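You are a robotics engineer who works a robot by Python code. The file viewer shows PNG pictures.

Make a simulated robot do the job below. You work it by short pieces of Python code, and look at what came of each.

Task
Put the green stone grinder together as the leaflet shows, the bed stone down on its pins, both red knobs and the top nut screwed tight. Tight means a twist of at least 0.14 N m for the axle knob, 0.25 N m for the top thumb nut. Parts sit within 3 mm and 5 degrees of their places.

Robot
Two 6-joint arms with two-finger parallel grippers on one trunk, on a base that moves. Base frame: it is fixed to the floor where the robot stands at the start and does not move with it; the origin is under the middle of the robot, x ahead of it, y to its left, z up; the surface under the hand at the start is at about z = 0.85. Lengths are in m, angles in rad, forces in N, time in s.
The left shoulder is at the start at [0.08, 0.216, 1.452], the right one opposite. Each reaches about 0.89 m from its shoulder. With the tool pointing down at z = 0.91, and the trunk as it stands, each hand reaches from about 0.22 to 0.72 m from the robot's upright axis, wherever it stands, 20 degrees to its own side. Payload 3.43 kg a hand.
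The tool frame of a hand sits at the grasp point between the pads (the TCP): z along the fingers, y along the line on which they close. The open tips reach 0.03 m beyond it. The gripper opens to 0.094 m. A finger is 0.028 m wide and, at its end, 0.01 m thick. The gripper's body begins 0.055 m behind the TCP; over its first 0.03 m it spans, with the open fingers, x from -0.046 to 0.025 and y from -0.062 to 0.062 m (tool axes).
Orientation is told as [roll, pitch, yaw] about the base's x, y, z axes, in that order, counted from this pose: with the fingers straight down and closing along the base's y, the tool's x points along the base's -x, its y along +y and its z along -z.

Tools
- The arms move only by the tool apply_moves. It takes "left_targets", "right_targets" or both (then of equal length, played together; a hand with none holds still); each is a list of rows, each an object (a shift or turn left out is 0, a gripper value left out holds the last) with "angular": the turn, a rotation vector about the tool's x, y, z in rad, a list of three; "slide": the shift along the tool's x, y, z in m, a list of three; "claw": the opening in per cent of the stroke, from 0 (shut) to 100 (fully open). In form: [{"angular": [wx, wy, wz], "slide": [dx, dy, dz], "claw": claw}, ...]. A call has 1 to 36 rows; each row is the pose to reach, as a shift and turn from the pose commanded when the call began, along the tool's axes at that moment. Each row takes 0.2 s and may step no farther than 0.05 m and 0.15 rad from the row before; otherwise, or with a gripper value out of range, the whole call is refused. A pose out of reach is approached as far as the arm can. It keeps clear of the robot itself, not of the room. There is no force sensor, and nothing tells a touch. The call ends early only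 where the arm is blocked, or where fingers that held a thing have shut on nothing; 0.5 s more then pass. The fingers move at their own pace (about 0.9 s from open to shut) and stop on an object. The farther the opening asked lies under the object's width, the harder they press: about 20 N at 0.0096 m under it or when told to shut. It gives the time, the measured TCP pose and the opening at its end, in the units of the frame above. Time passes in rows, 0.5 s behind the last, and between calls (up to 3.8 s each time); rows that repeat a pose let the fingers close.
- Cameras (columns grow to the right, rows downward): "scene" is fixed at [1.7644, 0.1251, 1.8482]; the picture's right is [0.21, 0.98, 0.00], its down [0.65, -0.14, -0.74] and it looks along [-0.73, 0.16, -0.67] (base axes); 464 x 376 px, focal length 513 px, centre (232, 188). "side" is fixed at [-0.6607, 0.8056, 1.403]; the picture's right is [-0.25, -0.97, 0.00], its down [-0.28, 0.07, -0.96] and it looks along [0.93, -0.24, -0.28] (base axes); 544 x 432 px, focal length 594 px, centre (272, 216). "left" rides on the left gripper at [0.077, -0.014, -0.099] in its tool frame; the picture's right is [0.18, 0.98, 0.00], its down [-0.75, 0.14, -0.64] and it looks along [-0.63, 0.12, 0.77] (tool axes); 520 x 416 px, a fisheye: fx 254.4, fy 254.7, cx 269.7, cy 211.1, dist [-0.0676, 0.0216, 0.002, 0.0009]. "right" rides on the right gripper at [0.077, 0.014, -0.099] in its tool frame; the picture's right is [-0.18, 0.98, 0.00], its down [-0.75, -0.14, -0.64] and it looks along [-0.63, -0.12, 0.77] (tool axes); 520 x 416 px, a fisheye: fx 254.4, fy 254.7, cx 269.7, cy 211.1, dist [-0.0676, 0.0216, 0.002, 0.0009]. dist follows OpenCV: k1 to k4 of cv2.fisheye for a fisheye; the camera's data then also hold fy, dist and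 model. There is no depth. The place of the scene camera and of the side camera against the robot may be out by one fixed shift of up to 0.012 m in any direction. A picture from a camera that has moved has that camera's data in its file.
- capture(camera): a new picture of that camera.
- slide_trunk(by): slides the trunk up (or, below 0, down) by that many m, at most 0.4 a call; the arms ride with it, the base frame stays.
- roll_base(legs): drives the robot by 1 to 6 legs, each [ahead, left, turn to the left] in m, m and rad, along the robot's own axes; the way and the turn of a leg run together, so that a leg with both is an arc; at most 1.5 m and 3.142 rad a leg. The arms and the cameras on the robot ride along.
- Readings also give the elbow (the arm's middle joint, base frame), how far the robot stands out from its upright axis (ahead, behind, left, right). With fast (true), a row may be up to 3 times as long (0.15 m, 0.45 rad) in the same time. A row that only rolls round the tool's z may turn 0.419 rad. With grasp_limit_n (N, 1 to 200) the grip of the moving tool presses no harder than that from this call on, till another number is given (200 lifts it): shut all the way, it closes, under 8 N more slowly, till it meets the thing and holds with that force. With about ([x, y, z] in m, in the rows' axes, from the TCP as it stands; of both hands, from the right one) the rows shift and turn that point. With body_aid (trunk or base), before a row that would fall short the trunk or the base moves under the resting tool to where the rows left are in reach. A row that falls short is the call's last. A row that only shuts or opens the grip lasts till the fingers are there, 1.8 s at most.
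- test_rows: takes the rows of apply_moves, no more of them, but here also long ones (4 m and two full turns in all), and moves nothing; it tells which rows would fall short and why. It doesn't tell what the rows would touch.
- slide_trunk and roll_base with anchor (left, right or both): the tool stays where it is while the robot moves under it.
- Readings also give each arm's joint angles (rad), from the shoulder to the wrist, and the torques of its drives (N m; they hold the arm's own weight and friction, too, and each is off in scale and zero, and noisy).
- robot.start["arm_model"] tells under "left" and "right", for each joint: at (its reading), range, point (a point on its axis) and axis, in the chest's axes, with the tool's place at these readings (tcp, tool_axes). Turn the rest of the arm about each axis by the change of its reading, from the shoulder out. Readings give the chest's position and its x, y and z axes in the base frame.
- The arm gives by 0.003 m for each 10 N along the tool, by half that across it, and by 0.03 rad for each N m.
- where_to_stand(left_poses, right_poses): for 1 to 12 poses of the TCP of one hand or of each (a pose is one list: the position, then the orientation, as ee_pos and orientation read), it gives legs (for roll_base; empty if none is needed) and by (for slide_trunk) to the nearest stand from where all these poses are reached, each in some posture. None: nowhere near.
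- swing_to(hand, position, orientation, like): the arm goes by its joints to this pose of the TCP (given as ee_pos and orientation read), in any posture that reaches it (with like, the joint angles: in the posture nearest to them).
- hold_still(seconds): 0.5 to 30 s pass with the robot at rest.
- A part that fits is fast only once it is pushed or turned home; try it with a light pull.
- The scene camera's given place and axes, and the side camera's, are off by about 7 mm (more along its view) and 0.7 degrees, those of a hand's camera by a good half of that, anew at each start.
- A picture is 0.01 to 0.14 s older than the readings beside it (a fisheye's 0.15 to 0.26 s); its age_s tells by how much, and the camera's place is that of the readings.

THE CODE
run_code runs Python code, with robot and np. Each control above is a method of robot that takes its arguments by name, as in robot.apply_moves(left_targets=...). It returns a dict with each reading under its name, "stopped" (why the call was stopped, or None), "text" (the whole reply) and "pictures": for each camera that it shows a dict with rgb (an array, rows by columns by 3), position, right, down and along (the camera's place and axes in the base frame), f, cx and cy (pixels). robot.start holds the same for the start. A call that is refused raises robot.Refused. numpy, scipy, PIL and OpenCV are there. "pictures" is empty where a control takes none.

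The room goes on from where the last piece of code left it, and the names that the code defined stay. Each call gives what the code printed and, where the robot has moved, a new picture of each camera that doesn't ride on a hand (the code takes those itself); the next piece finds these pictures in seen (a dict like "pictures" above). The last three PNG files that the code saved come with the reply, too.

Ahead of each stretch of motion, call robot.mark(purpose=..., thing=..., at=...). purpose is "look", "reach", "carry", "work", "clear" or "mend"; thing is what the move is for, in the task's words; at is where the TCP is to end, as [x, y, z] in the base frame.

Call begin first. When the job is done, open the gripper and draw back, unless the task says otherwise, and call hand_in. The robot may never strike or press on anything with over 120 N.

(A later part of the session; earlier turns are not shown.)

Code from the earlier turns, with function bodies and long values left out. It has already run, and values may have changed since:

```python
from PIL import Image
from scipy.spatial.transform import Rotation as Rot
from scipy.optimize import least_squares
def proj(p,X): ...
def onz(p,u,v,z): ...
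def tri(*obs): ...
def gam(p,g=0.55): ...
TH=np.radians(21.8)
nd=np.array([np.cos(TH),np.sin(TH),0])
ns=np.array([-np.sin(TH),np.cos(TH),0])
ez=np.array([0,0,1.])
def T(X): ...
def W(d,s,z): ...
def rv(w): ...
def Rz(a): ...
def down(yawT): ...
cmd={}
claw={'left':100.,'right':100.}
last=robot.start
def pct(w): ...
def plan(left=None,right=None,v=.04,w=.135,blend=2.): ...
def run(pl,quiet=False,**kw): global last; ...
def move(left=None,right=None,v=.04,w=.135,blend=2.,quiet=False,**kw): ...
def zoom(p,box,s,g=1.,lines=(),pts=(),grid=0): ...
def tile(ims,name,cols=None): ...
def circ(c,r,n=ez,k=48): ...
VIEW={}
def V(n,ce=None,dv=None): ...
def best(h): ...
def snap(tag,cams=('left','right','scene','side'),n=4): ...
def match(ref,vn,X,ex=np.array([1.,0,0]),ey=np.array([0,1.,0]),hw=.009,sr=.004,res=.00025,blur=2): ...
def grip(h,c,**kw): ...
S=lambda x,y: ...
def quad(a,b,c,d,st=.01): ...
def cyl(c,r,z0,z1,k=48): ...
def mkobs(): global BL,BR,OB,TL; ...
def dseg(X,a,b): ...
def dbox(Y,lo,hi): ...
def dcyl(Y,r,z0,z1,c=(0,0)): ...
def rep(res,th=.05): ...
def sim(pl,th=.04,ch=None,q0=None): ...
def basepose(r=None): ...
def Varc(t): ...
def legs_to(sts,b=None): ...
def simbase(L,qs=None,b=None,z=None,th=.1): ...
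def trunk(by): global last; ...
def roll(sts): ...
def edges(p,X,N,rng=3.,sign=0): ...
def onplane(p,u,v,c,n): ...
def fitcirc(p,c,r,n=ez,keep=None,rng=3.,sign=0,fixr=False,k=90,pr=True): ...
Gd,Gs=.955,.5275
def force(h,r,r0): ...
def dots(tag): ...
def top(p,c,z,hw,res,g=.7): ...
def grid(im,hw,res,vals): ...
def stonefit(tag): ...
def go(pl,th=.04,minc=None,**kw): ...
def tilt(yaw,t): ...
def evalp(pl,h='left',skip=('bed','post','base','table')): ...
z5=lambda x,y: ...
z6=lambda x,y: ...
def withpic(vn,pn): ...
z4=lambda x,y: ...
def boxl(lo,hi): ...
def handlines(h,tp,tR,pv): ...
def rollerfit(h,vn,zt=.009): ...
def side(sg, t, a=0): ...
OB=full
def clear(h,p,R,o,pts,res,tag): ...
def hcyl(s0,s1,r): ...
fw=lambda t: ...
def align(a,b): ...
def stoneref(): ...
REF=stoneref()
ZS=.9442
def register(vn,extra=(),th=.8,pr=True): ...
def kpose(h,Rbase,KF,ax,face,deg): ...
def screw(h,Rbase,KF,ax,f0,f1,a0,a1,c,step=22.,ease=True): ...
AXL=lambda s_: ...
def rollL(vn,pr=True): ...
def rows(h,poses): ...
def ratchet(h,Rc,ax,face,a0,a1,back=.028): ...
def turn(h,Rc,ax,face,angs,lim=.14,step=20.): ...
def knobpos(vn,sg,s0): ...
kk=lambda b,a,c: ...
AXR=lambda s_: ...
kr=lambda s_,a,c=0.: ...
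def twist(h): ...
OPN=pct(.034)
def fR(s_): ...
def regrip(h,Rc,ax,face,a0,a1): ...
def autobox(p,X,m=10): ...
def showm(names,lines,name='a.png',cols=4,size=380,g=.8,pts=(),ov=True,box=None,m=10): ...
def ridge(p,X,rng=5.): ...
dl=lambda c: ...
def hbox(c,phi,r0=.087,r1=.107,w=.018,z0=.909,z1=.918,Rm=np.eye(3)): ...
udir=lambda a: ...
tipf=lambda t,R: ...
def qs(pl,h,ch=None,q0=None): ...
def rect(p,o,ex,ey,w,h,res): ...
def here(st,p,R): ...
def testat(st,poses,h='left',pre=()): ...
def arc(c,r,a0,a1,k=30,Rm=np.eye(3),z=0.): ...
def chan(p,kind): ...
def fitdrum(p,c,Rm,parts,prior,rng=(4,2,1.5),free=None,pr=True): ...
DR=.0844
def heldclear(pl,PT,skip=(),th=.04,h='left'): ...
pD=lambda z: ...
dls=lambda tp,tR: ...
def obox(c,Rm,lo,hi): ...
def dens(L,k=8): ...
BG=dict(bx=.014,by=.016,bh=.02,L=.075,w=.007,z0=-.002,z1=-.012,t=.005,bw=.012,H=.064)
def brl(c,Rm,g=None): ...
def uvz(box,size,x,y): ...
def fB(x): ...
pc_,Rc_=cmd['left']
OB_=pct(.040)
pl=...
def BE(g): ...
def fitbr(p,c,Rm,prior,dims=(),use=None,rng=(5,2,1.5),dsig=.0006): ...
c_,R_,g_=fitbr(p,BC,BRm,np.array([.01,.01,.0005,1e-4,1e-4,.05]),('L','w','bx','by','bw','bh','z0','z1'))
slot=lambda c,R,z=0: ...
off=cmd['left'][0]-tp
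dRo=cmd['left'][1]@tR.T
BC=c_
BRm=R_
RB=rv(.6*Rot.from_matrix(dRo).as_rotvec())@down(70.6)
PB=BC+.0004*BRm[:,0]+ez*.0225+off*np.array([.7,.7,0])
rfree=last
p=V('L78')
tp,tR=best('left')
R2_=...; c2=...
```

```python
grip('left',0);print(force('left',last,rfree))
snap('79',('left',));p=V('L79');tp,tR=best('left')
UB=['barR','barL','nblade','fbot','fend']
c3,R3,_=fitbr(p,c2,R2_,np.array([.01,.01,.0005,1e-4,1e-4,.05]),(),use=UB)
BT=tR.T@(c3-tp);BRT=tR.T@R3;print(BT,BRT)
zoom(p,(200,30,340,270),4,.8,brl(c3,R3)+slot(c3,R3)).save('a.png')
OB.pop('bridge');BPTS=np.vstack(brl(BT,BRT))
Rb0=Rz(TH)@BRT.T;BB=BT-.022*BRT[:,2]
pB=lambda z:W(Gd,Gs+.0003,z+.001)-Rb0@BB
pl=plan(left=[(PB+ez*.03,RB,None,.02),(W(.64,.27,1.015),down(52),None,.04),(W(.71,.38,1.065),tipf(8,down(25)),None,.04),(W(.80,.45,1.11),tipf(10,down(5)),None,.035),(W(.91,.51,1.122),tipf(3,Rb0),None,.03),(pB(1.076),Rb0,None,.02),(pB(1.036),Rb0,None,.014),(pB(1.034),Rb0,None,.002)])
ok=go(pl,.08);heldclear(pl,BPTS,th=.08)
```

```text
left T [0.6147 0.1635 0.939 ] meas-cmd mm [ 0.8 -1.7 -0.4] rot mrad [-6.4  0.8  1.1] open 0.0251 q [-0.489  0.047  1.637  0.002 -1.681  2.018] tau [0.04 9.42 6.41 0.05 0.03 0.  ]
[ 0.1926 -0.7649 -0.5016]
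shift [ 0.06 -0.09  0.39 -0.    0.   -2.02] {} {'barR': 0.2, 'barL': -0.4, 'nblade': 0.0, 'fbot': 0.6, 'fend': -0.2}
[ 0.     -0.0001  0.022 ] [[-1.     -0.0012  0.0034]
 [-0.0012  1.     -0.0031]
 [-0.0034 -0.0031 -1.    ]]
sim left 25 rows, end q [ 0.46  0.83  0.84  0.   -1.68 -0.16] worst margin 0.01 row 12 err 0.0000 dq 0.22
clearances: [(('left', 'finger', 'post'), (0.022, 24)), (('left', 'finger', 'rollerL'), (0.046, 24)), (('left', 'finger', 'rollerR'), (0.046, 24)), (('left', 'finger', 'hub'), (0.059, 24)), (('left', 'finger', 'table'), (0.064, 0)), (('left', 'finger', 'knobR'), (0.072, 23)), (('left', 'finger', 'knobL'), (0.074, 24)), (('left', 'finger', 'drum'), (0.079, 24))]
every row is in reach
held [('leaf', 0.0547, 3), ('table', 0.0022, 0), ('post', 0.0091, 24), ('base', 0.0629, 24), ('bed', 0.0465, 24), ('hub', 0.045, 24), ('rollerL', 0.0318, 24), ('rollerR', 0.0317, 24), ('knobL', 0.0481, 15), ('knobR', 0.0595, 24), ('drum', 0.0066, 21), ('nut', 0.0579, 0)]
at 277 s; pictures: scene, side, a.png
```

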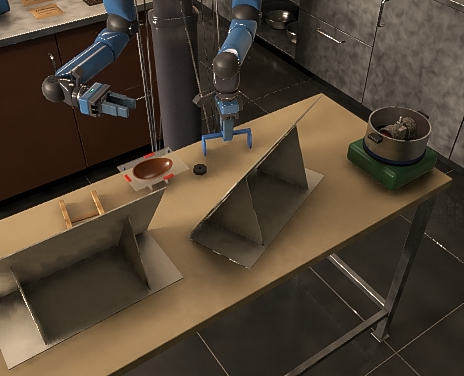

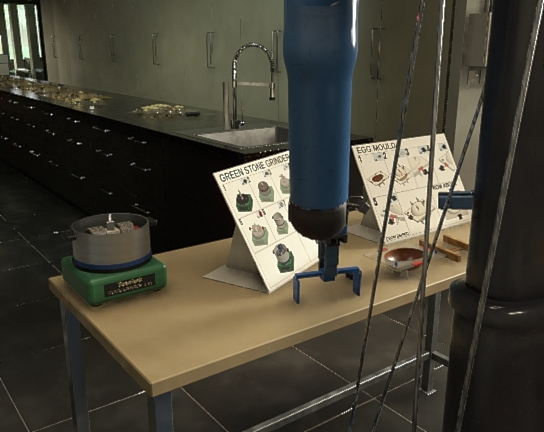

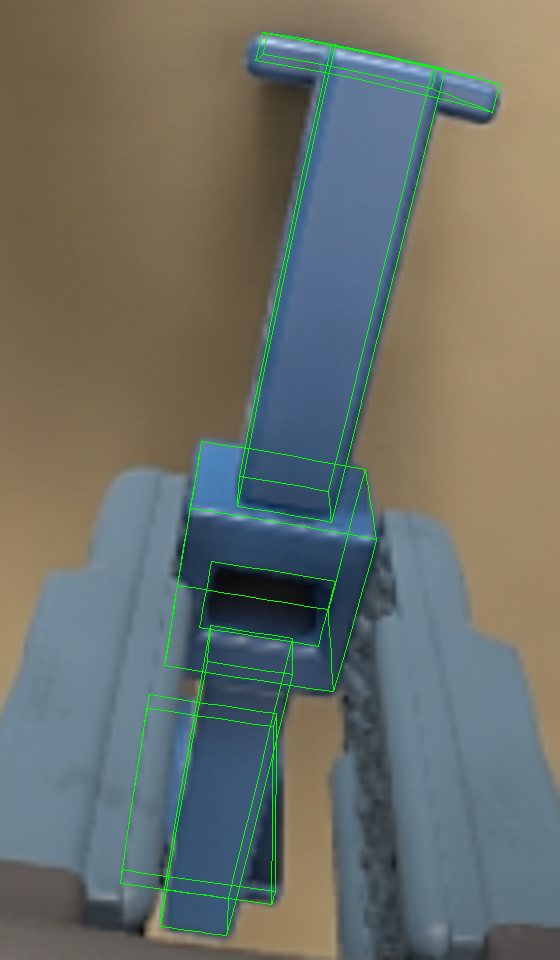

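```python
pl=plan(left=[(PB+ez*.03,RB,None,.02),(W(.635,.27,1.012),down(54),None,.04),(W(.71,.38,1.06),tipf(10,down(25)),None,.04),(W(.80,.45,1.11),tipf(12,down(5)),None,.035),(W(.91,.51,1.122),tipf(3,Rb0),None,.03),(pB(1.076),Rb0,None,.02),(pB(1.064),Rb0,None,.009),(pB(1.036),Rb0,None,.014),(pB(1.034),Rb0,None,.002)])
print([np.round(T(x[0]+x[1]@BB),4).tolist() for x in pl['left'][-9:]])
if go(pl,.03):
    heldclear(pl,BPTS)
    robot.mark(purpose='carry',thing='blue scraper bridge',at=[float(x) for x in pB(.9925)])
    run(pl);rfree=last;snap('80');register('L80')
    p=V('L80');tp,tR=best('left');c4,R4=tp+tR@BT,tR@BRT;print('block bottom',T(tp+tR@BB),'x',T(R4[:,0]),'z',T(R4[:,2]))
    GL=[circ(W(Gd,Gs,1.027),.004),circ(W(Gd,Gs,1.007),DR,k=120)]+dens(obox(W(Gd,Gs,0),Rz(TH),(-.005,-.008,.9925),(.005,.008,1.011)))
    tile([zoom(p,(110,0,430,290),3,.7,GL[1:2]+hbox(W(Gd,Gs,.079),90,.086,.108,.018,.909,.919)),zoom(p,(220,80,330,220),6,.7,GL+brl(c4,R4)[:6])],'a.png')
```

```text
[[0.9064, 0.5059, 1.077], [0.9264, 0.5157, 1.0777], [0.9434, 0.5229, 1.0769], [0.9532, 0.527, 1.0729], [0.955, 0.5278, 1.0634], [0.955, 0.5278, 1.0506], [0.955, 0.5278, 1.0398], [0.955, 0.5278, 1.0355], [0.955, 0.5278, 1.035]]
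sim left 25 rows, end q [ 0.46  0.83  0.84  0.   -1.68 -0.16] worst margin 0.03 row 13 err 0.0000 dq 0.22
clearances: [(('left', 'finger', 'post'), (0.022, 24))]
every row is in reach
held [('table', 0.0022, 0), ('post', 0.0091, 24), ('rollerL', 0.0318, 24), ('rollerR', 0.0317, 24), ('drum', 0.0066, 23)]
left T [0.9535 0.5264 1.0773] meas-cmd mm [-1.6 -1.7 -1.7] rot mrad [ 2.1  2.6 -0.7] open 0.025 q [ 0.454  0.833  0.838 -0.002 -1.674 -0.159] tau [ 0.08 21.    6.92  0.04  0.   -0.03]
L80 1 pts, d [1.   0.85 0.27] [ 0.14 -0.16 -0.08] res 0.03 TCP [0.9551 0.5272 1.0777]
block bottom [0.955  0.5271 1.0337] x [ 1.     -0.0014  0.0001] z [-0.0001 -0.0036  1.    ]
at 282 s; pictures: scene, side, a.png
```

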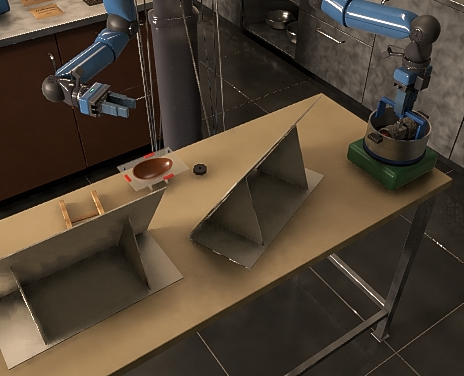

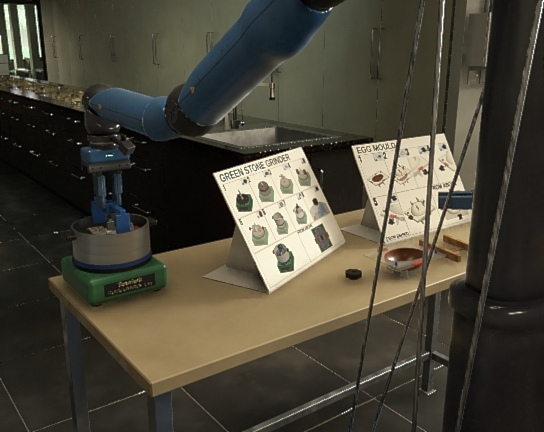

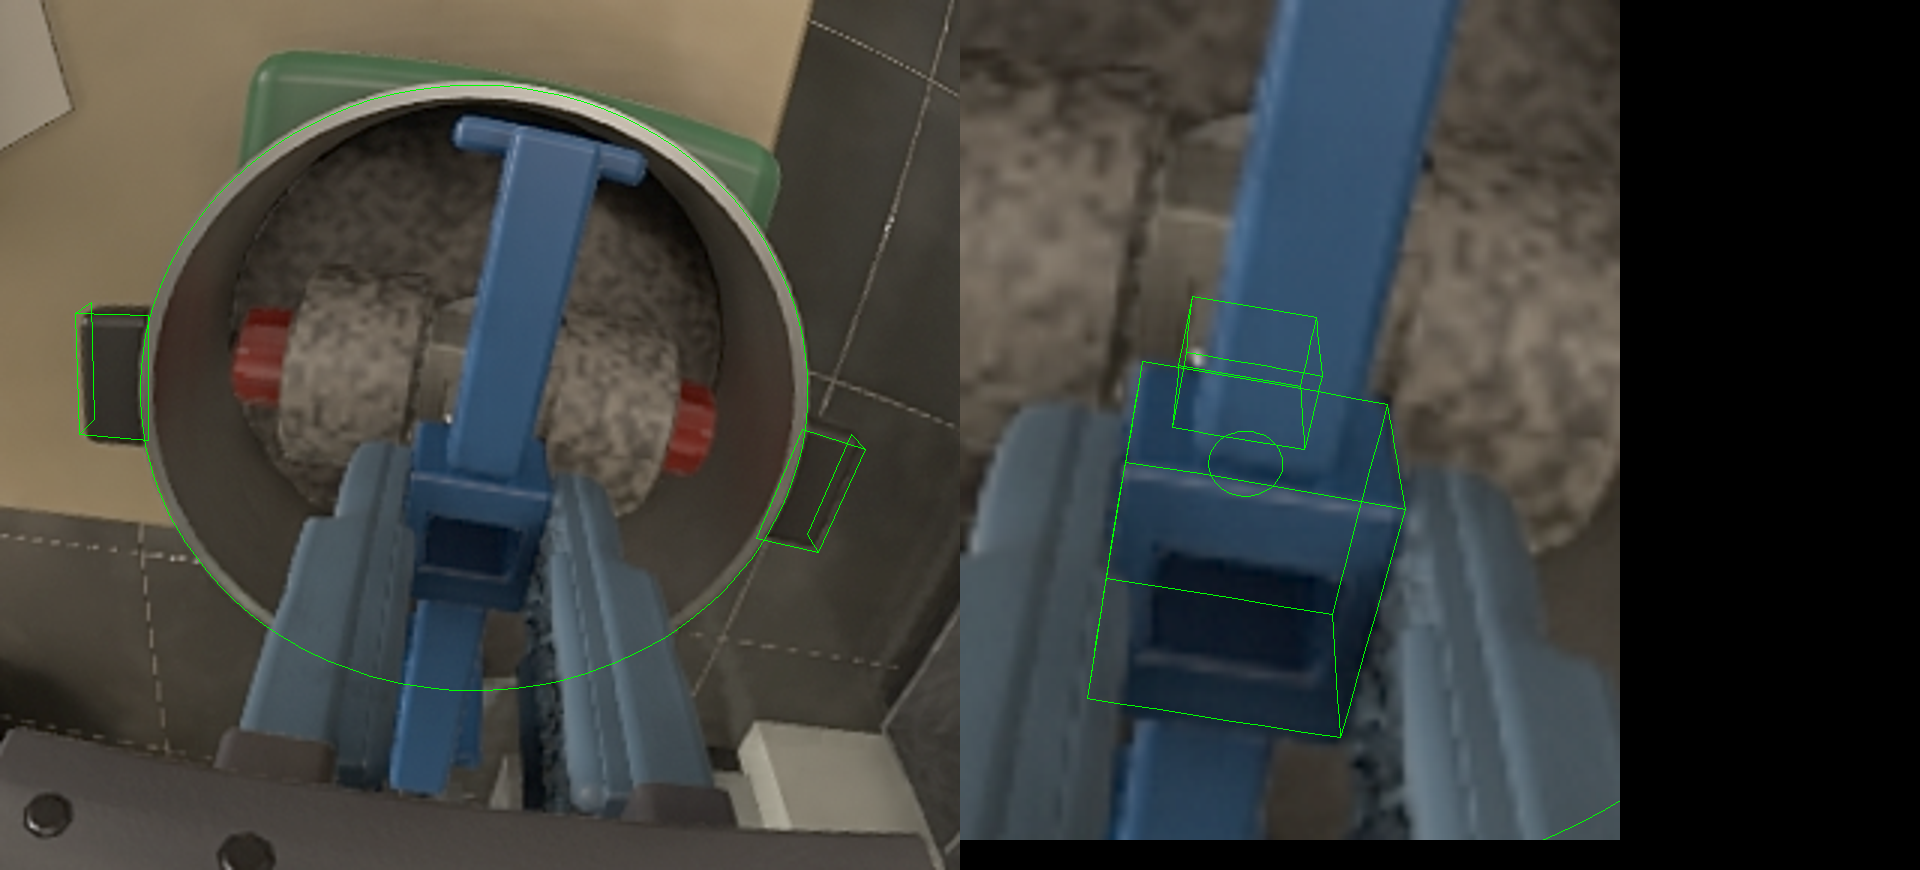

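```python
snap('80',('left',),n=12);register('L80',th=.55)
p=V('L80');tp,tR=best('left');c4,R4=tp+tR@BT,tR@BRT;print('block bottom',T(tp+tR@BB),'x',T(R4[:,0]),'z',T(R4[:,2]))
fitcirc(p,W(Gd,Gs,ZS),.080,keep=lambda u,v:(v<102 and u<255) or (v<125 and u>330),rng=1.5,sign=-1,fixr=True)
cd,Rdm,O=fitdrum(p,W(Gd,Gs,1.007),np.eye(3),[('lridge',DR,0,60,300)],np.array([1,1,1,1,1,1e-6]),rng=(3,2))
cd,Rdm,O=fitdrum(p,W(Gd,Gs,1.007),np.eye(3),[('lridge',DR,0,60,300)],np.array([1,1,1,1e-6,1e-6,1e-6]),rng=(3,2))
c5,R5,_=fitbr(p,c4,R4,np.array([.01,.01,.0005,1e-4,.05,.05]),(),use=['barR','barL','nblade','fend'],rng=(2,1.5))
tile([zoom(p,(235,105,285,155),14,.7,GL+dens(obox(W(Gd,Gs,0),Rz(TH),(-.015,-.015,.9625),(.015,.015,.9925)))),zoom(V('sd80'),(85,190,135,240),14,.7,GL+brl(c4,R4)[:6])],'a.png')
```

```text
L80 7 pts, d [1.13 0.67 0.4 ] [ 0.26 -0.56 -0.03] res 0.52 TCP [0.9552 0.527  1.0778]
block bottom [0.9551 0.527  1.0339] x [ 1.     -0.0014  0.0005] z [-0.0005 -0.0037  1.    ]
  circle [0.6929 0.845  0.9442] T [0.9571 0.5272 0.9442] r 0.0800 n 30 med res 0.32 mm
shift mm [ 2.22  0.28 -4.12] tilt mrad [-0.2 28.5] dr -0.00 res [0.25] centre [0.9572 0.5278 1.0029]
shift mm [ 2.02  0.21 -4.43] tilt mrad [0. 0.] dr -0.00 res [0.21] centre [0.957  0.5277 1.0026]
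shift [-0.23 -0.42  4.14 -0.   33.02  8.53] {} {'barR': 0.1, 'barL': -0.3, 'nblade': 0.0, 'fend': -0.0}
at 282 s; pictures: a.png
```

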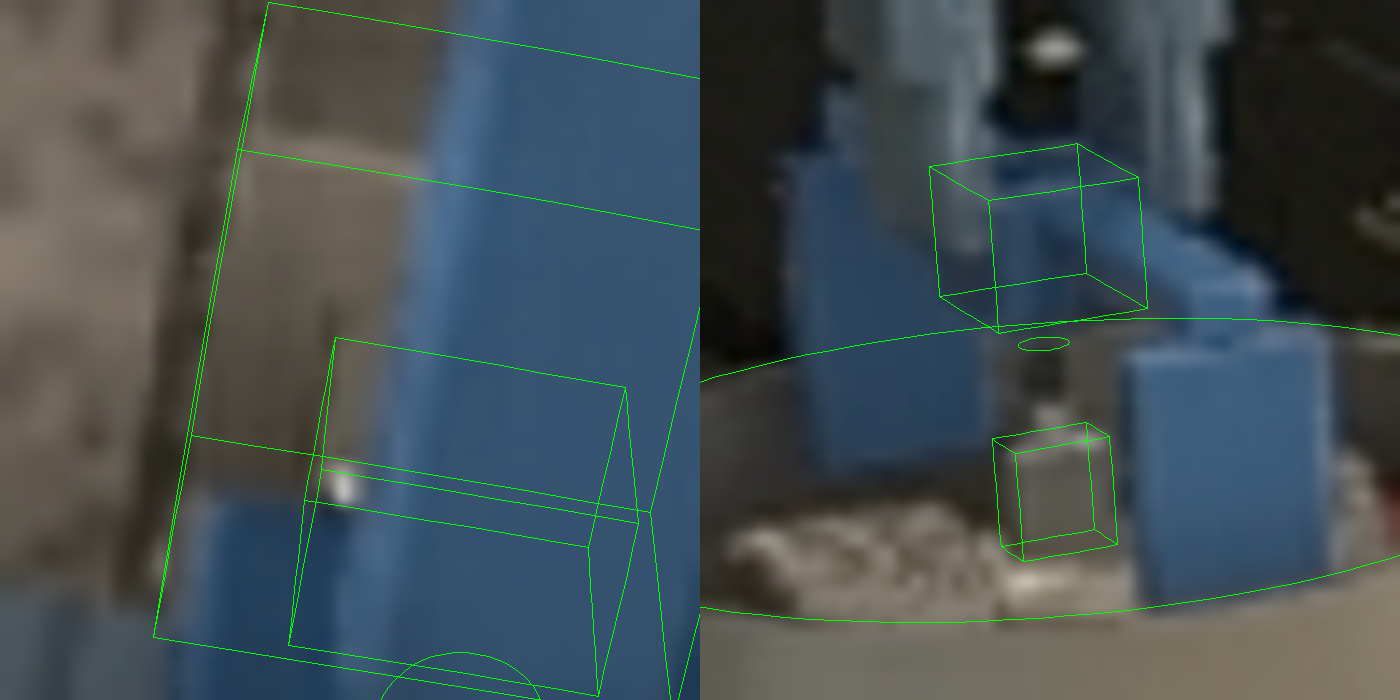

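```python
p=V('L80');print(p.get('age_s'),VIEW['L80']['d'])
for rr in (.035,.048,.06,.068):
    for a in range(120,250,12):
        X=W(Gd,Gs,ZS)+rr*udir(a);uv,s_=match(REF,p,X,hw=.009,blur=4)
        if s_>.45: print(rr,a,round(float(s_),2),np.round(T(onz(p,*uv,ZS)-X)[:2]*1e3,2))
o=W(Gd-.09,Gs-.09,ZS)
tile([Image.fromarray(rect(gam(q,.6),o,ns,nd,.18,.1,.00022)) for q in (REF,p)],'a.png',1)
tile([zoom(V(n),(230,30,335,270),4,.8) for n in ('L79','L80')],'b.png')
```

```text
0.209 [ 0.0008  0.001   0.0004  0.0004 -0.0004 -0.    ]
0.035 180 0.47 [ 1.18 -0.52]
0.035 192 0.48 [ 0.38 -0.38]
0.035 204 0.46 [0.47 0.63]
0.048 132 0.85 [ 0.26 -0.25]
0.048 144 0.7 [0.12 0.  ]
0.048 192 0.63 [ 0.54 -0.37]
0.048 216 0.51 [0.58 0.31]
0.048 228 0.8 [0.17 0.34]
0.06 120 0.67 [-0.04 -0.38]
0.068 216 0.47 [0.08 0.48]
at 282 s; pictures: a.png, b.png
```

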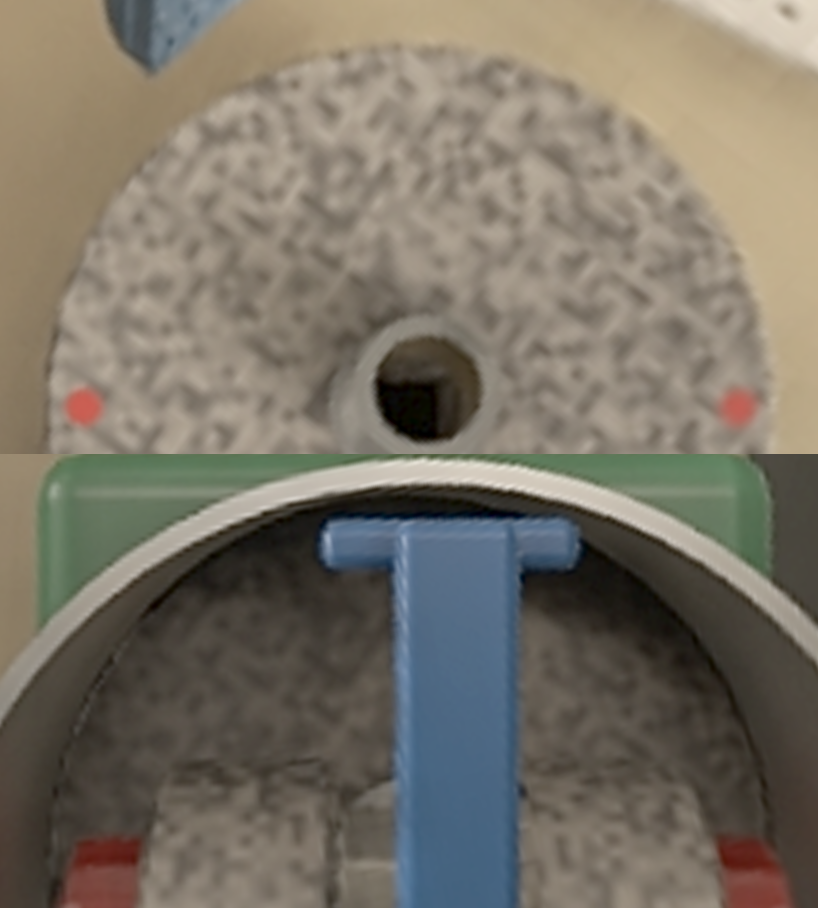

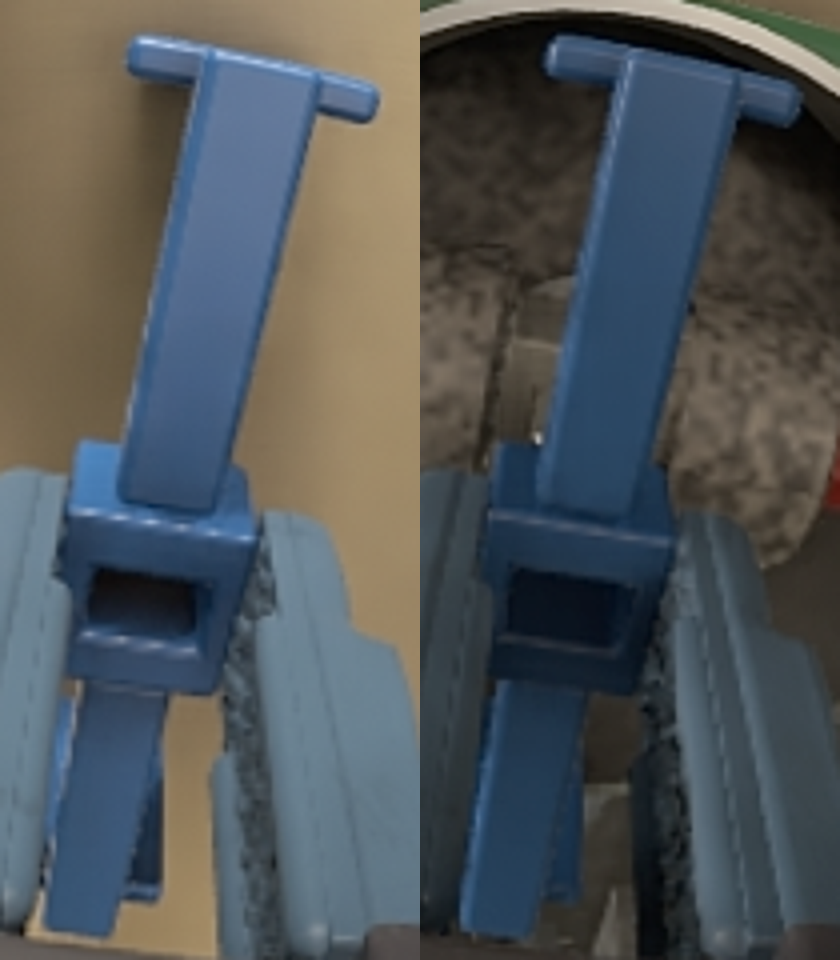

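```python
pB=lambda z:W(Gd-.0001,Gs+.0006,z+.0005)-Rb0@BB
move(left=[(pB(1.014),Rb0,None,.007),(pB(1.0075),Rb0,None,.004)],blend=1.)
F=force('left',last,rfree);print(F)
if F[2]<4:
    move(left=[(pB(.997),Rb0,None,.005),(pB(.9935),Rb0,None,.003)],blend=1.);print(force('left',last,rfree))
snap('81',n=8);register('L81',th=.6)
p=V('L81');tp,tR=best('left');c4,R4=tp+tR@BT,tR@BRT;print('block bottom',T(tp+tR@BB),'x',T(R4[:,0]),'z',T(R4[:,2]))
tile([zoom(p,(200,20,350,270),3,.7),zoom(V('sd81'),(80,190,140,250),12,.7),zoom(V('sc81'),(365,90,435,160),10,.7)],'a.png')
```

```text
left T [0.955  0.5262 1.0571] meas-cmd mm [ 0.  -2.1  5.1] rot mrad [ 3.1 -6.4 -0.7] open 0.025 q [ 0.456  0.848  0.738  0.    -1.585 -0.159] tau [ 0.59 15.48  3.34  0.06  0.4  -0.05]
[-1.8658 -0.8588 11.3427]
L81 4 pts, d [0.67 0.18 0.07] [ 0.1  -0.03 -0.66] res 0.06 TCP [0.9553 0.5263 1.0569]
block bottom [0.9555 0.5262 1.013 ] x [ 1.     -0.0011  0.0068] z [-0.0068 -0.0035  1.    ]
at 283 s; pictures: scene, side
```

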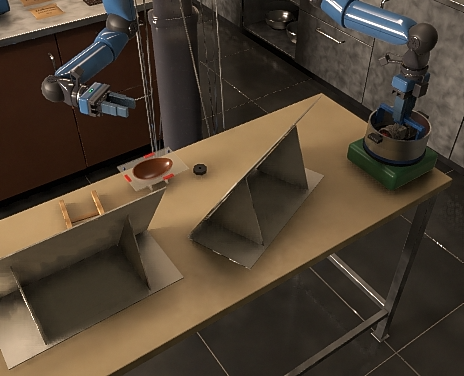

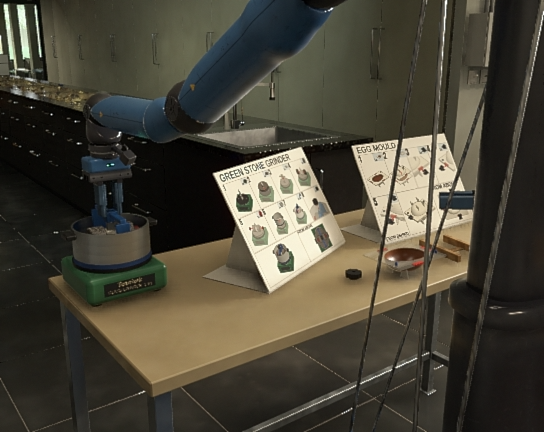

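```python
tile([zoom(p,(200,20,350,270),3,.7),zoom(V('sd81'),(80,190,140,250),12,.7),zoom(V('sc81'),(365,90,435,160),10,.7)],'b.png')
tile([zoom(p,(230,100,290,160),12,.7,GL+dens(obox(W(Gd,Gs,0),Rz(TH),(-.015,-.015,.9625),(.015,.015,.9925)))+brl(c4,R4)[:6]),zoom(p,(230,100,290,160),12,.7)],'c.png')
for rr in (.035,.048,.06,.068):
    for a in range(120,250,12):
        X=W(Gd,Gs,ZS)+rr*udir(a);uv,s_=match(REF,p,X,hw=.009,blur=4)
        if s_>.5: print(rr,a,round(float(s_),2),np.round(T(onz(p,*uv,ZS)-X)[:2]*1e3,2))
```

```text
0.035 180 0.56 [ 0.85 -1.66]
0.035 204 0.58 [ 0.34 -0.46]
0.035 216 0.69 [-0.24 -0.07]
0.048 132 0.86 [-0.16 -0.21]
0.048 144 0.87 [-0.06 -0.04]
0.048 192 0.57 [ 0.53 -1.46]
0.048 228 0.85 [-0.18 -0.23]
0.06 120 0.67 [-0.31 -0.19]
at 283 s; pictures: c.png
```

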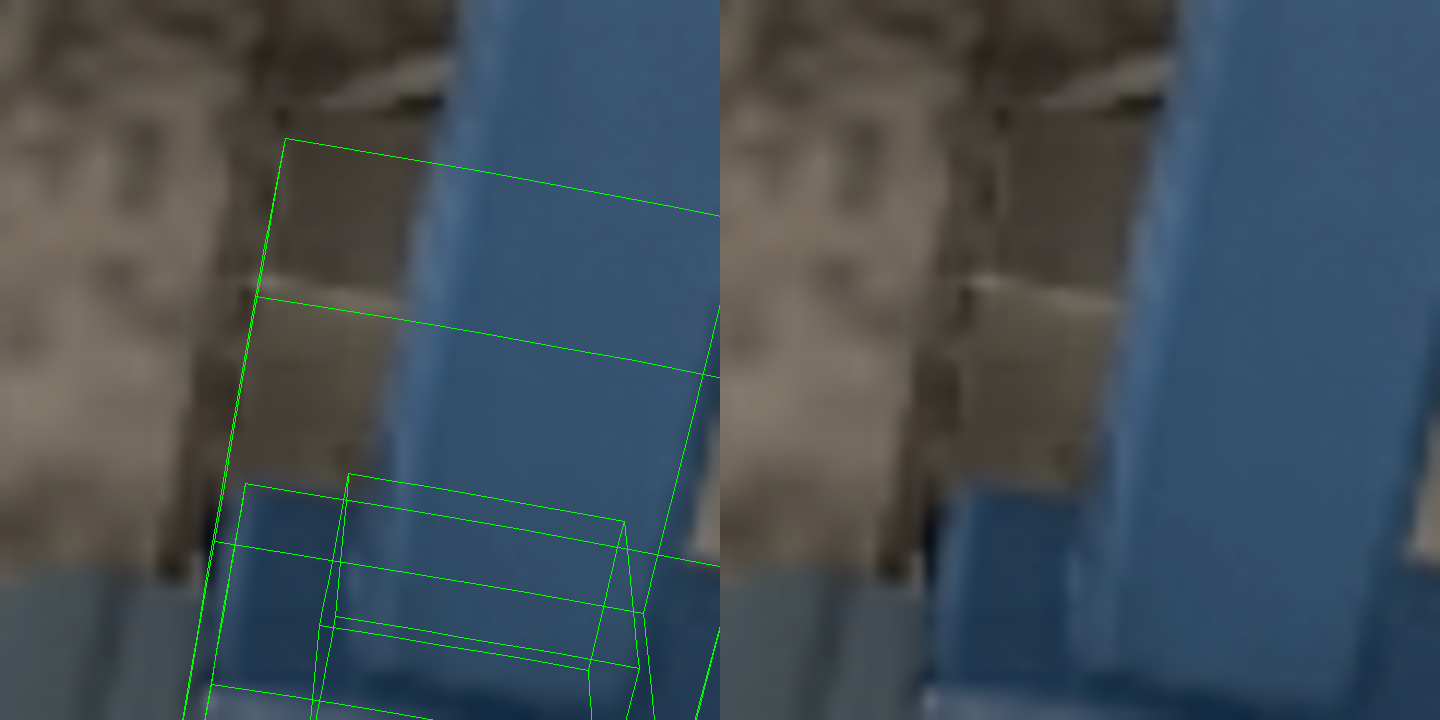

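```python
robot.mark(purpose='work',thing='blue scraper bridge',at=[float(x) for x in pB(.9925)])
p0=pB(1.0135)
pB=lambda z:W(Gd-.0002,Gs+.0019,z+.0005)-Rb0@BB
run({'left':[((p0+pB(1.0135))/2,Rb0,0.),(pB(1.0135),Rb0,0.),(pB(1.012),Rb0,0.),(pB(1.009),Rb0,0.)]})
F=force('left',last,rfree);print(F)
if F[2]<4:
    move(left=[(pB(.999),Rb0,None,.005),(pB(.995),Rb0,None,.003)],blend=1.);print(force('left',last,rfree))
snap('82',n=8);register('L82',th=.65)
p=V('L82');tp,tR=best('left');c4,R4=tp+tR@BT,tR@BRT;print('block bottom',T(tp+tR@BB),'x',T(R4[:,0]),'z',T(R4[:,2]))
tile([zoom(p,(200,20,350,270),3,.7),zoom(V('sd82'),(80,190,140,250),12,.7)],'a.png')
```

```text
left T [0.9558 0.5283 1.052 ] meas-cmd mm [ 0.9 -1.3 -1.5] rot mrad [-2.9  1.6  0.3] open 0.025 q [ 0.459  0.85   0.726  0.005 -1.581 -0.164] tau [ 0.96 22.85  6.72 -0.09  0.38 -0.01]
[-1.6174 -1.4678 -0.1722]
left T [0.9545 0.5282 1.0377] meas-cmd mm [-0.4 -1.4 -1.8] rot mrad [-0.9  1.6  0.3] open 0.025 q [ 0.457  0.86   0.658  0.003 -1.525 -0.162] tau [-0.7  22.76  6.91  0.1   0.52  0.06]
[-2.6155  0.5595  0.2576]
L82 2 pts, d [0.25 0.04 1.59] [-0.02  0.01  0.26] res 0.13 TCP [0.9554 0.5279 1.0394]
block bottom [0.9552 0.5277 0.9954] x [ 1.     -0.0013 -0.0021] z [0.0021 0.0005 1.    ]
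at 286 s; pictures: scene, side, a.png
```

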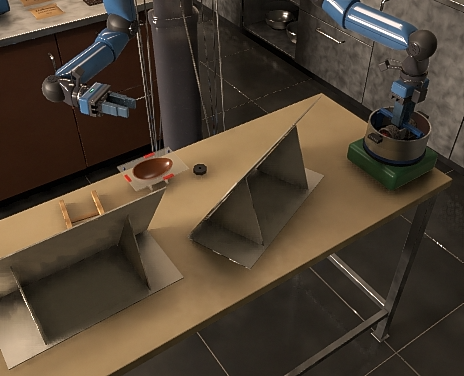

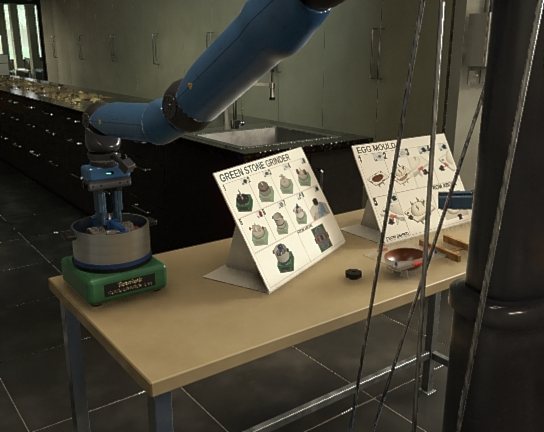

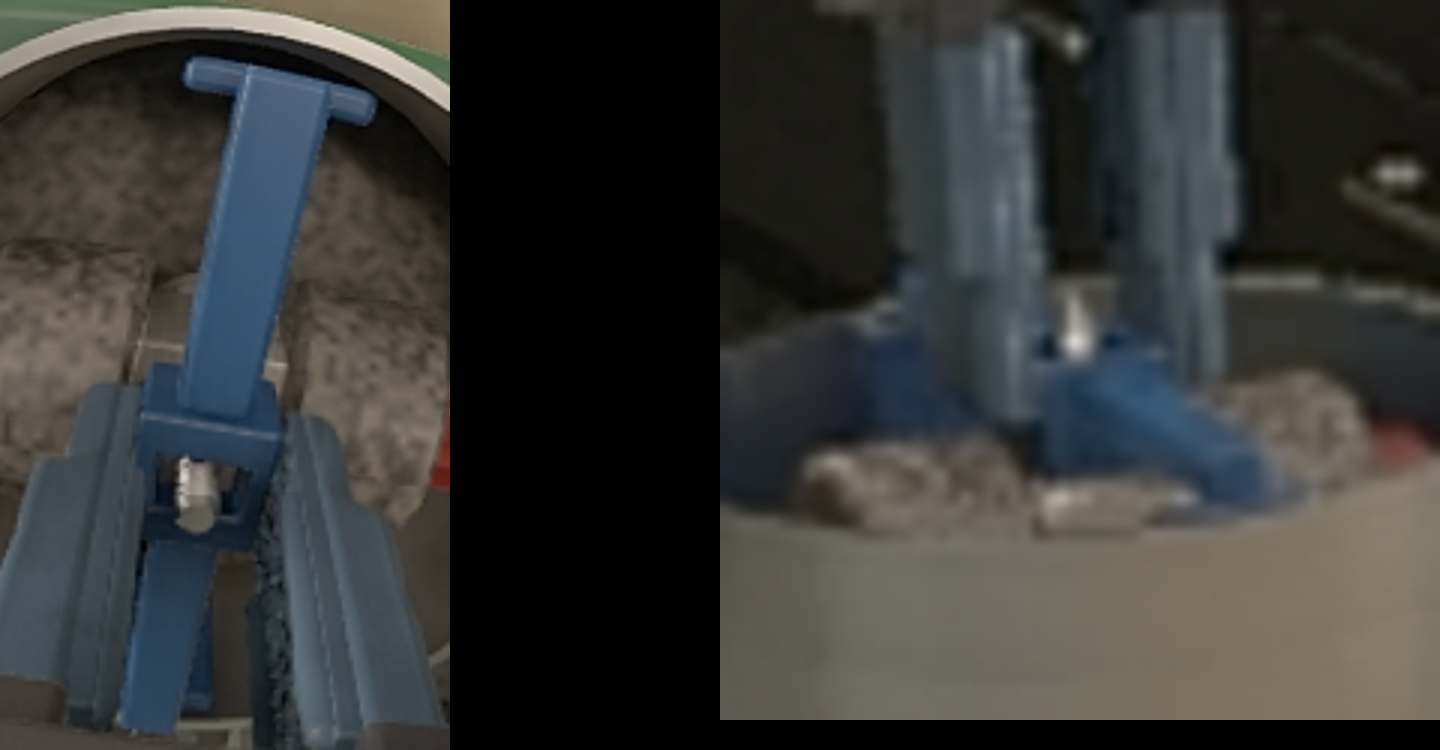

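```python
rf2=last
move(left=[(pB(.9895),Rb0,None,.003)],blend=.6);print(force('left',last,rf2))
snap('83',n=8);register('L83',th=.65)
p=V('L83');tp,tR=best('left');c4,R4=tp+tR@BT,tR@BRT;print('block bottom',T(tp+tR@BB),'x',T(R4[:,0]),'z',T(R4[:,2]))
tile([zoom(p,(220,100,330,220),6,.7,GL[:1]+brl(c4,R4)[:2]),zoom(V('sd83'),(80,190,140,250),12,.7)],'a.png')
NC=W(.661,.037,0);nl=lambda c,zt=.865,r=.02:[circ(c+ez*zt,r),circ(c+ez*.8495,r),circ(c+ez*zt,.004)]
showm(['L77','R9','R13','R83','sd83','sc83'],nl(NC),'b.png',cols=3,size=450,m=6,g=.6)
```

```text
left T [0.9556 0.5282 1.0368] meas-cmd mm [ 0.7 -1.4  2.8] rot mrad [-0.9  0.6  0.3] open 0.025 q [ 0.457  0.869  0.634  0.003 -1.508 -0.162] tau [-0.94 19.14  5.05  0.22  0.71  0.06]
[-0.9657  0.3068  6.6202]
L83 2 pts, d [0.09 0.03 0.81] [0.   0.02 0.11] res 0.07 TCP [0.9551 0.528  1.0374]
block bottom [0.955  0.5277 0.9934] x [ 1.     -0.0002 -0.0001] z [0.0001 0.0009 1.    ]
at 287 s; pictures: scene, side, a.png, b.png
```

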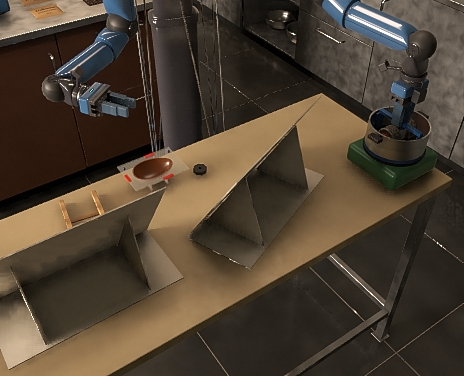

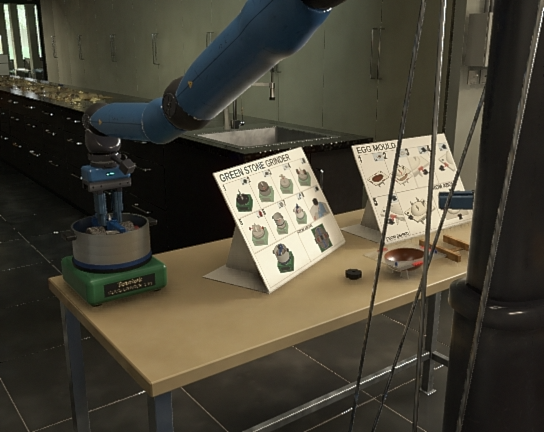

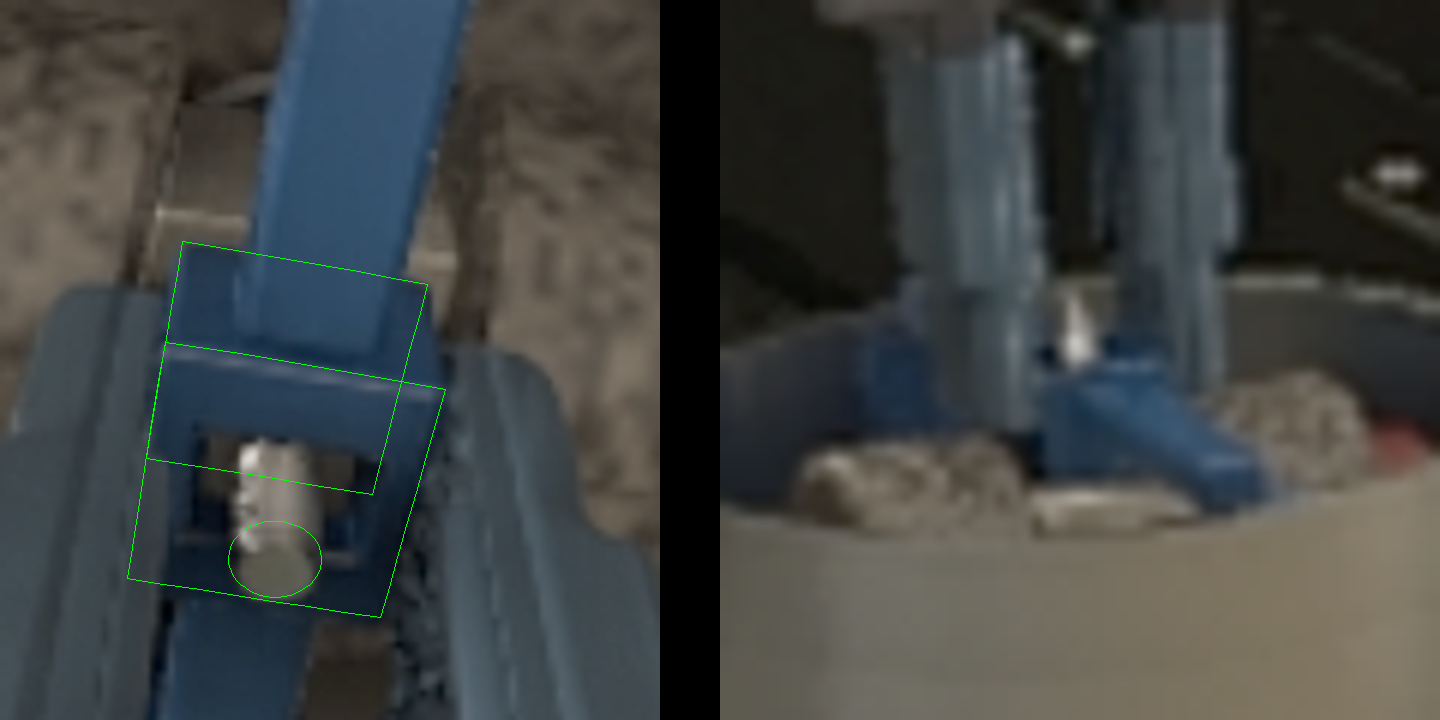

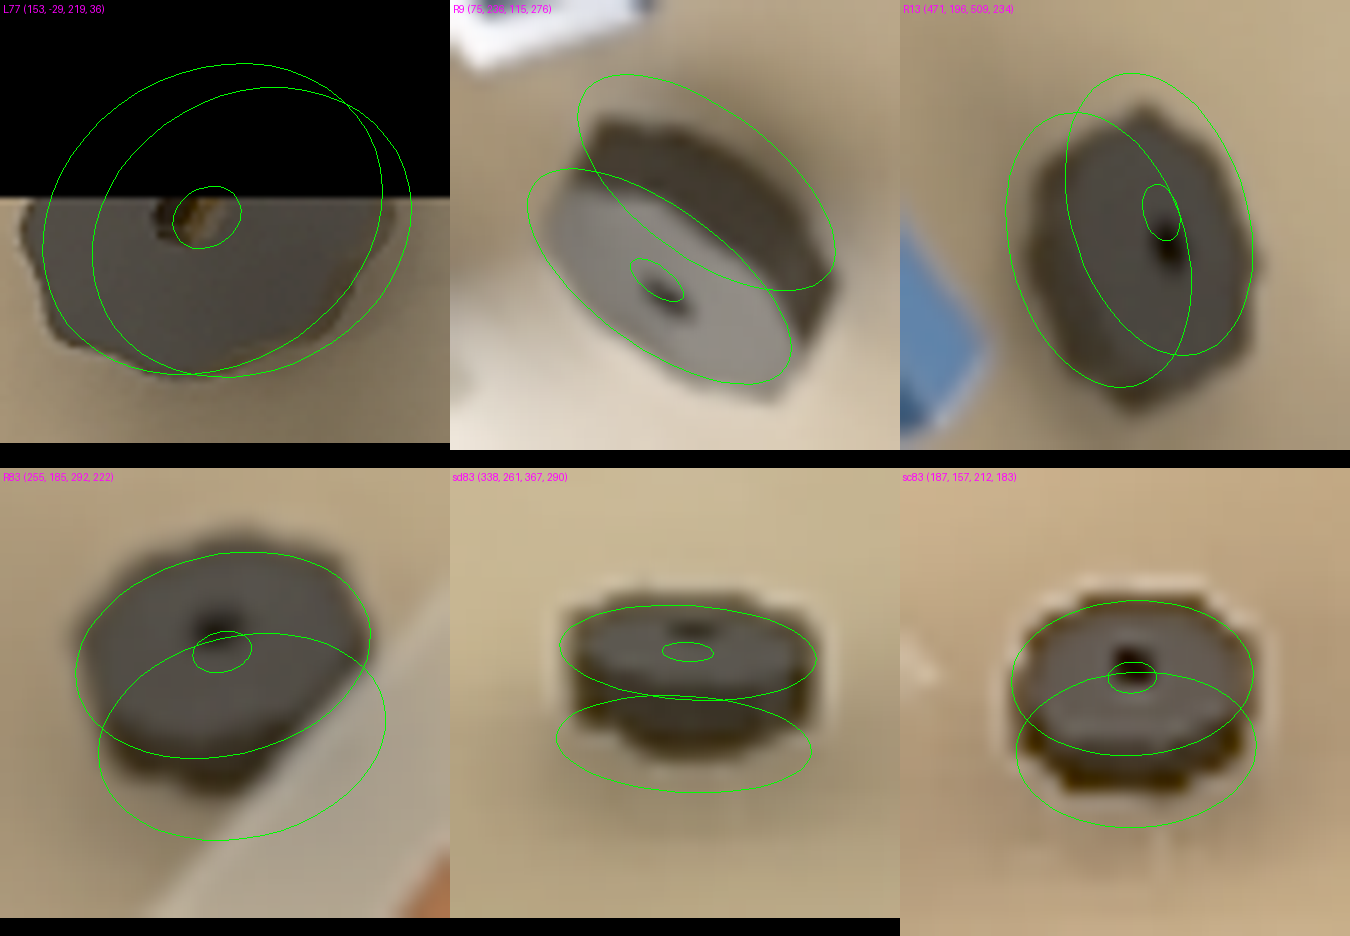

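```python
bL=(153,-29,219,36);p=V('L77')
X,r_=tri((p,*uvz(bL,450,188,210)),(V('R83'),*uvz((255,185,292,222),450,216,630-468)),(V('R13'),*uvz((471,196,509,234),450,1167-900,243)),(V('R9'),*uvz((75,236,115,276),450,666-450,297)));print(T(X),r_)
cN=onz(p,*uvz(bL,450,188,210),.867);print(T(cN))
for q in [(22,232),(57,342),(188,378),(318,325)]:
    y=T(onz(p,*uvz(bL,450,*q),.867)-cN);print(np.hypot(*y[:2]),np.degrees(np.arctan2(y[1],y[0]))%45)
print(np.round(T(OB['leaf'][np.argsort(np.linalg.norm(OB['leaf']-cN,axis=1))[0]]),3))
zoom(V('R83'),(230,150,400,290),5,.7).save('a.png')
```

```text
[0.6612 0.0362 0.8664] [0.0014, 0.0024, 0.0043, 0.002]
[0.6623 0.0358 0.867 ]
0.020203694994304227 31.14765566289443
0.021188690317396383 31.14491356978838
0.02146833443494006 34.773923260893866
0.022664874209642694 31.43814987097842
[0.782 0.083 0.852]
at 287 s; pictures: a.png
```

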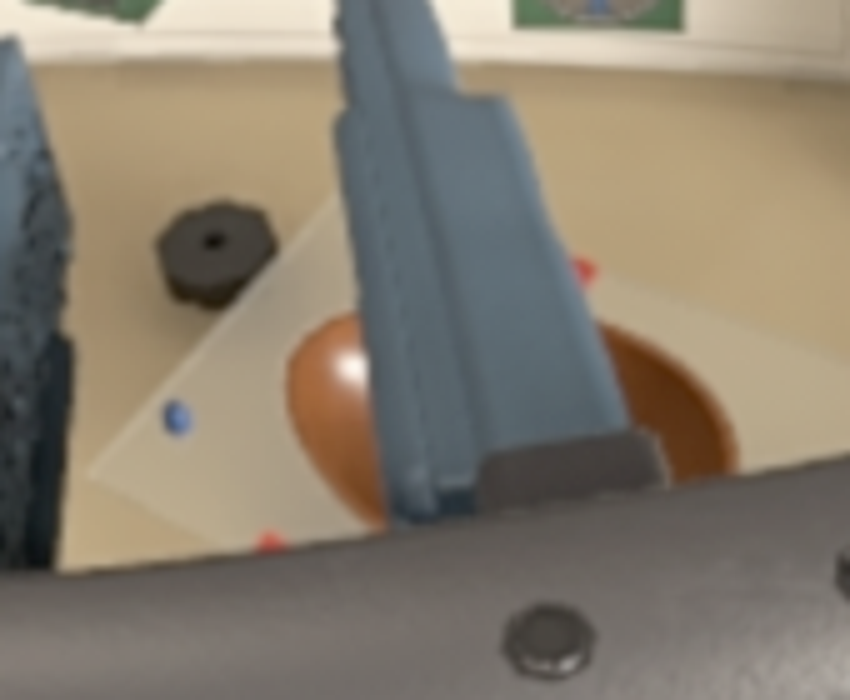

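```python
OB['bridge']=np.vstack(brl(W(Gd,Gs,1.015),Rz(TH)))
OB['mould']=np.array([W(d,s,z) for d in np.linspace(.55,.68,14) for s in np.linspace(-.18,-.002,18) for z in (.89,.905)])
NC=W(.6618,.0365,0);OB['nut']=np.vstack([circ(NC+ez*z,.021) for z in (.856,.867)])
pc_,Rc_=cmd['left'];ON=pct(.052);RN=down(99);claw['left']=OPN
pl=plan(left=[(pc_+ez*.042,Rc_,OPN,.02),(W(.85,.50,1.075),down(20),ON,.04),(W(.70,.39,1.015),down(48),ON,.045),(W(.65,.20,.965),down(76),ON,.045),(NC+ez*.935,RN,ON,.04),(NC+ez*.917,RN,ON,.012),(NC+ez*.915,RN,ON,.002)]);claw['left']=0.
if go(pl,.06):
    robot.mark(purpose='clear',thing='blue scraper bridge',at=[float(x) for x in pc_+ez*.042])
    grip('left',OPN,quiet=True)
    robot.mark(purpose='reach',thing='top thumb nut',at=[float(x) for x in NC+ez*.886])
    run(pl);rfree=last;snap('84')
    p=V('L84');tile([Image.fromarray(p['rgb']),zoom(p,(220,110,330,220),8,.6,nl(NC,.867,.021))],'a.png')
```

```text
sim left 23 rows, end q [-0.6   0.46  0.99  0.   -1.45  2.63] worst margin 0.04 row 6 err 0.0000 dq 0.23
clearances: [(('left', 'finger', 'bridge'), (0.002, 0)), (('left', 'finger', 'rollerL'), (0.005, 0)), (('left', 'finger', 'rollerR'), (0.005, 0)), (('left', 'finger', 'post'), (0.007, 0)), (('left', 'finger', 'hub'), (0.019, 0)), (('left', 'finger', 'nut'), (0.019, 22)), (('left', 'finger', 'mould'), (0.019, 20)), (('left', 'finger', 'knobR'), (0.029, 0)), (('left', 'finger', 'knobL'), (0.034, 0)), (('left', 'finger', 'table'), (0.035, 21)), (('left', 'finger', 'drum'), (0.037, 5)), (('left', 'finger', 'leaf'), (0.048, 12))]
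every row is in reach
left T [0.6621 0.0348 0.9138] meas-cmd mm [ 0.3 -1.7 -1.2] rot mrad [ 0.2 -1.  -6.4] open 0.0531 q [-0.607  0.452  0.998 -0.002 -1.449  2.625] tau [-0.48 15.37  6.35  0.04 -0.02  0.04]
at 293 s; pictures: scene, side, a.png
```

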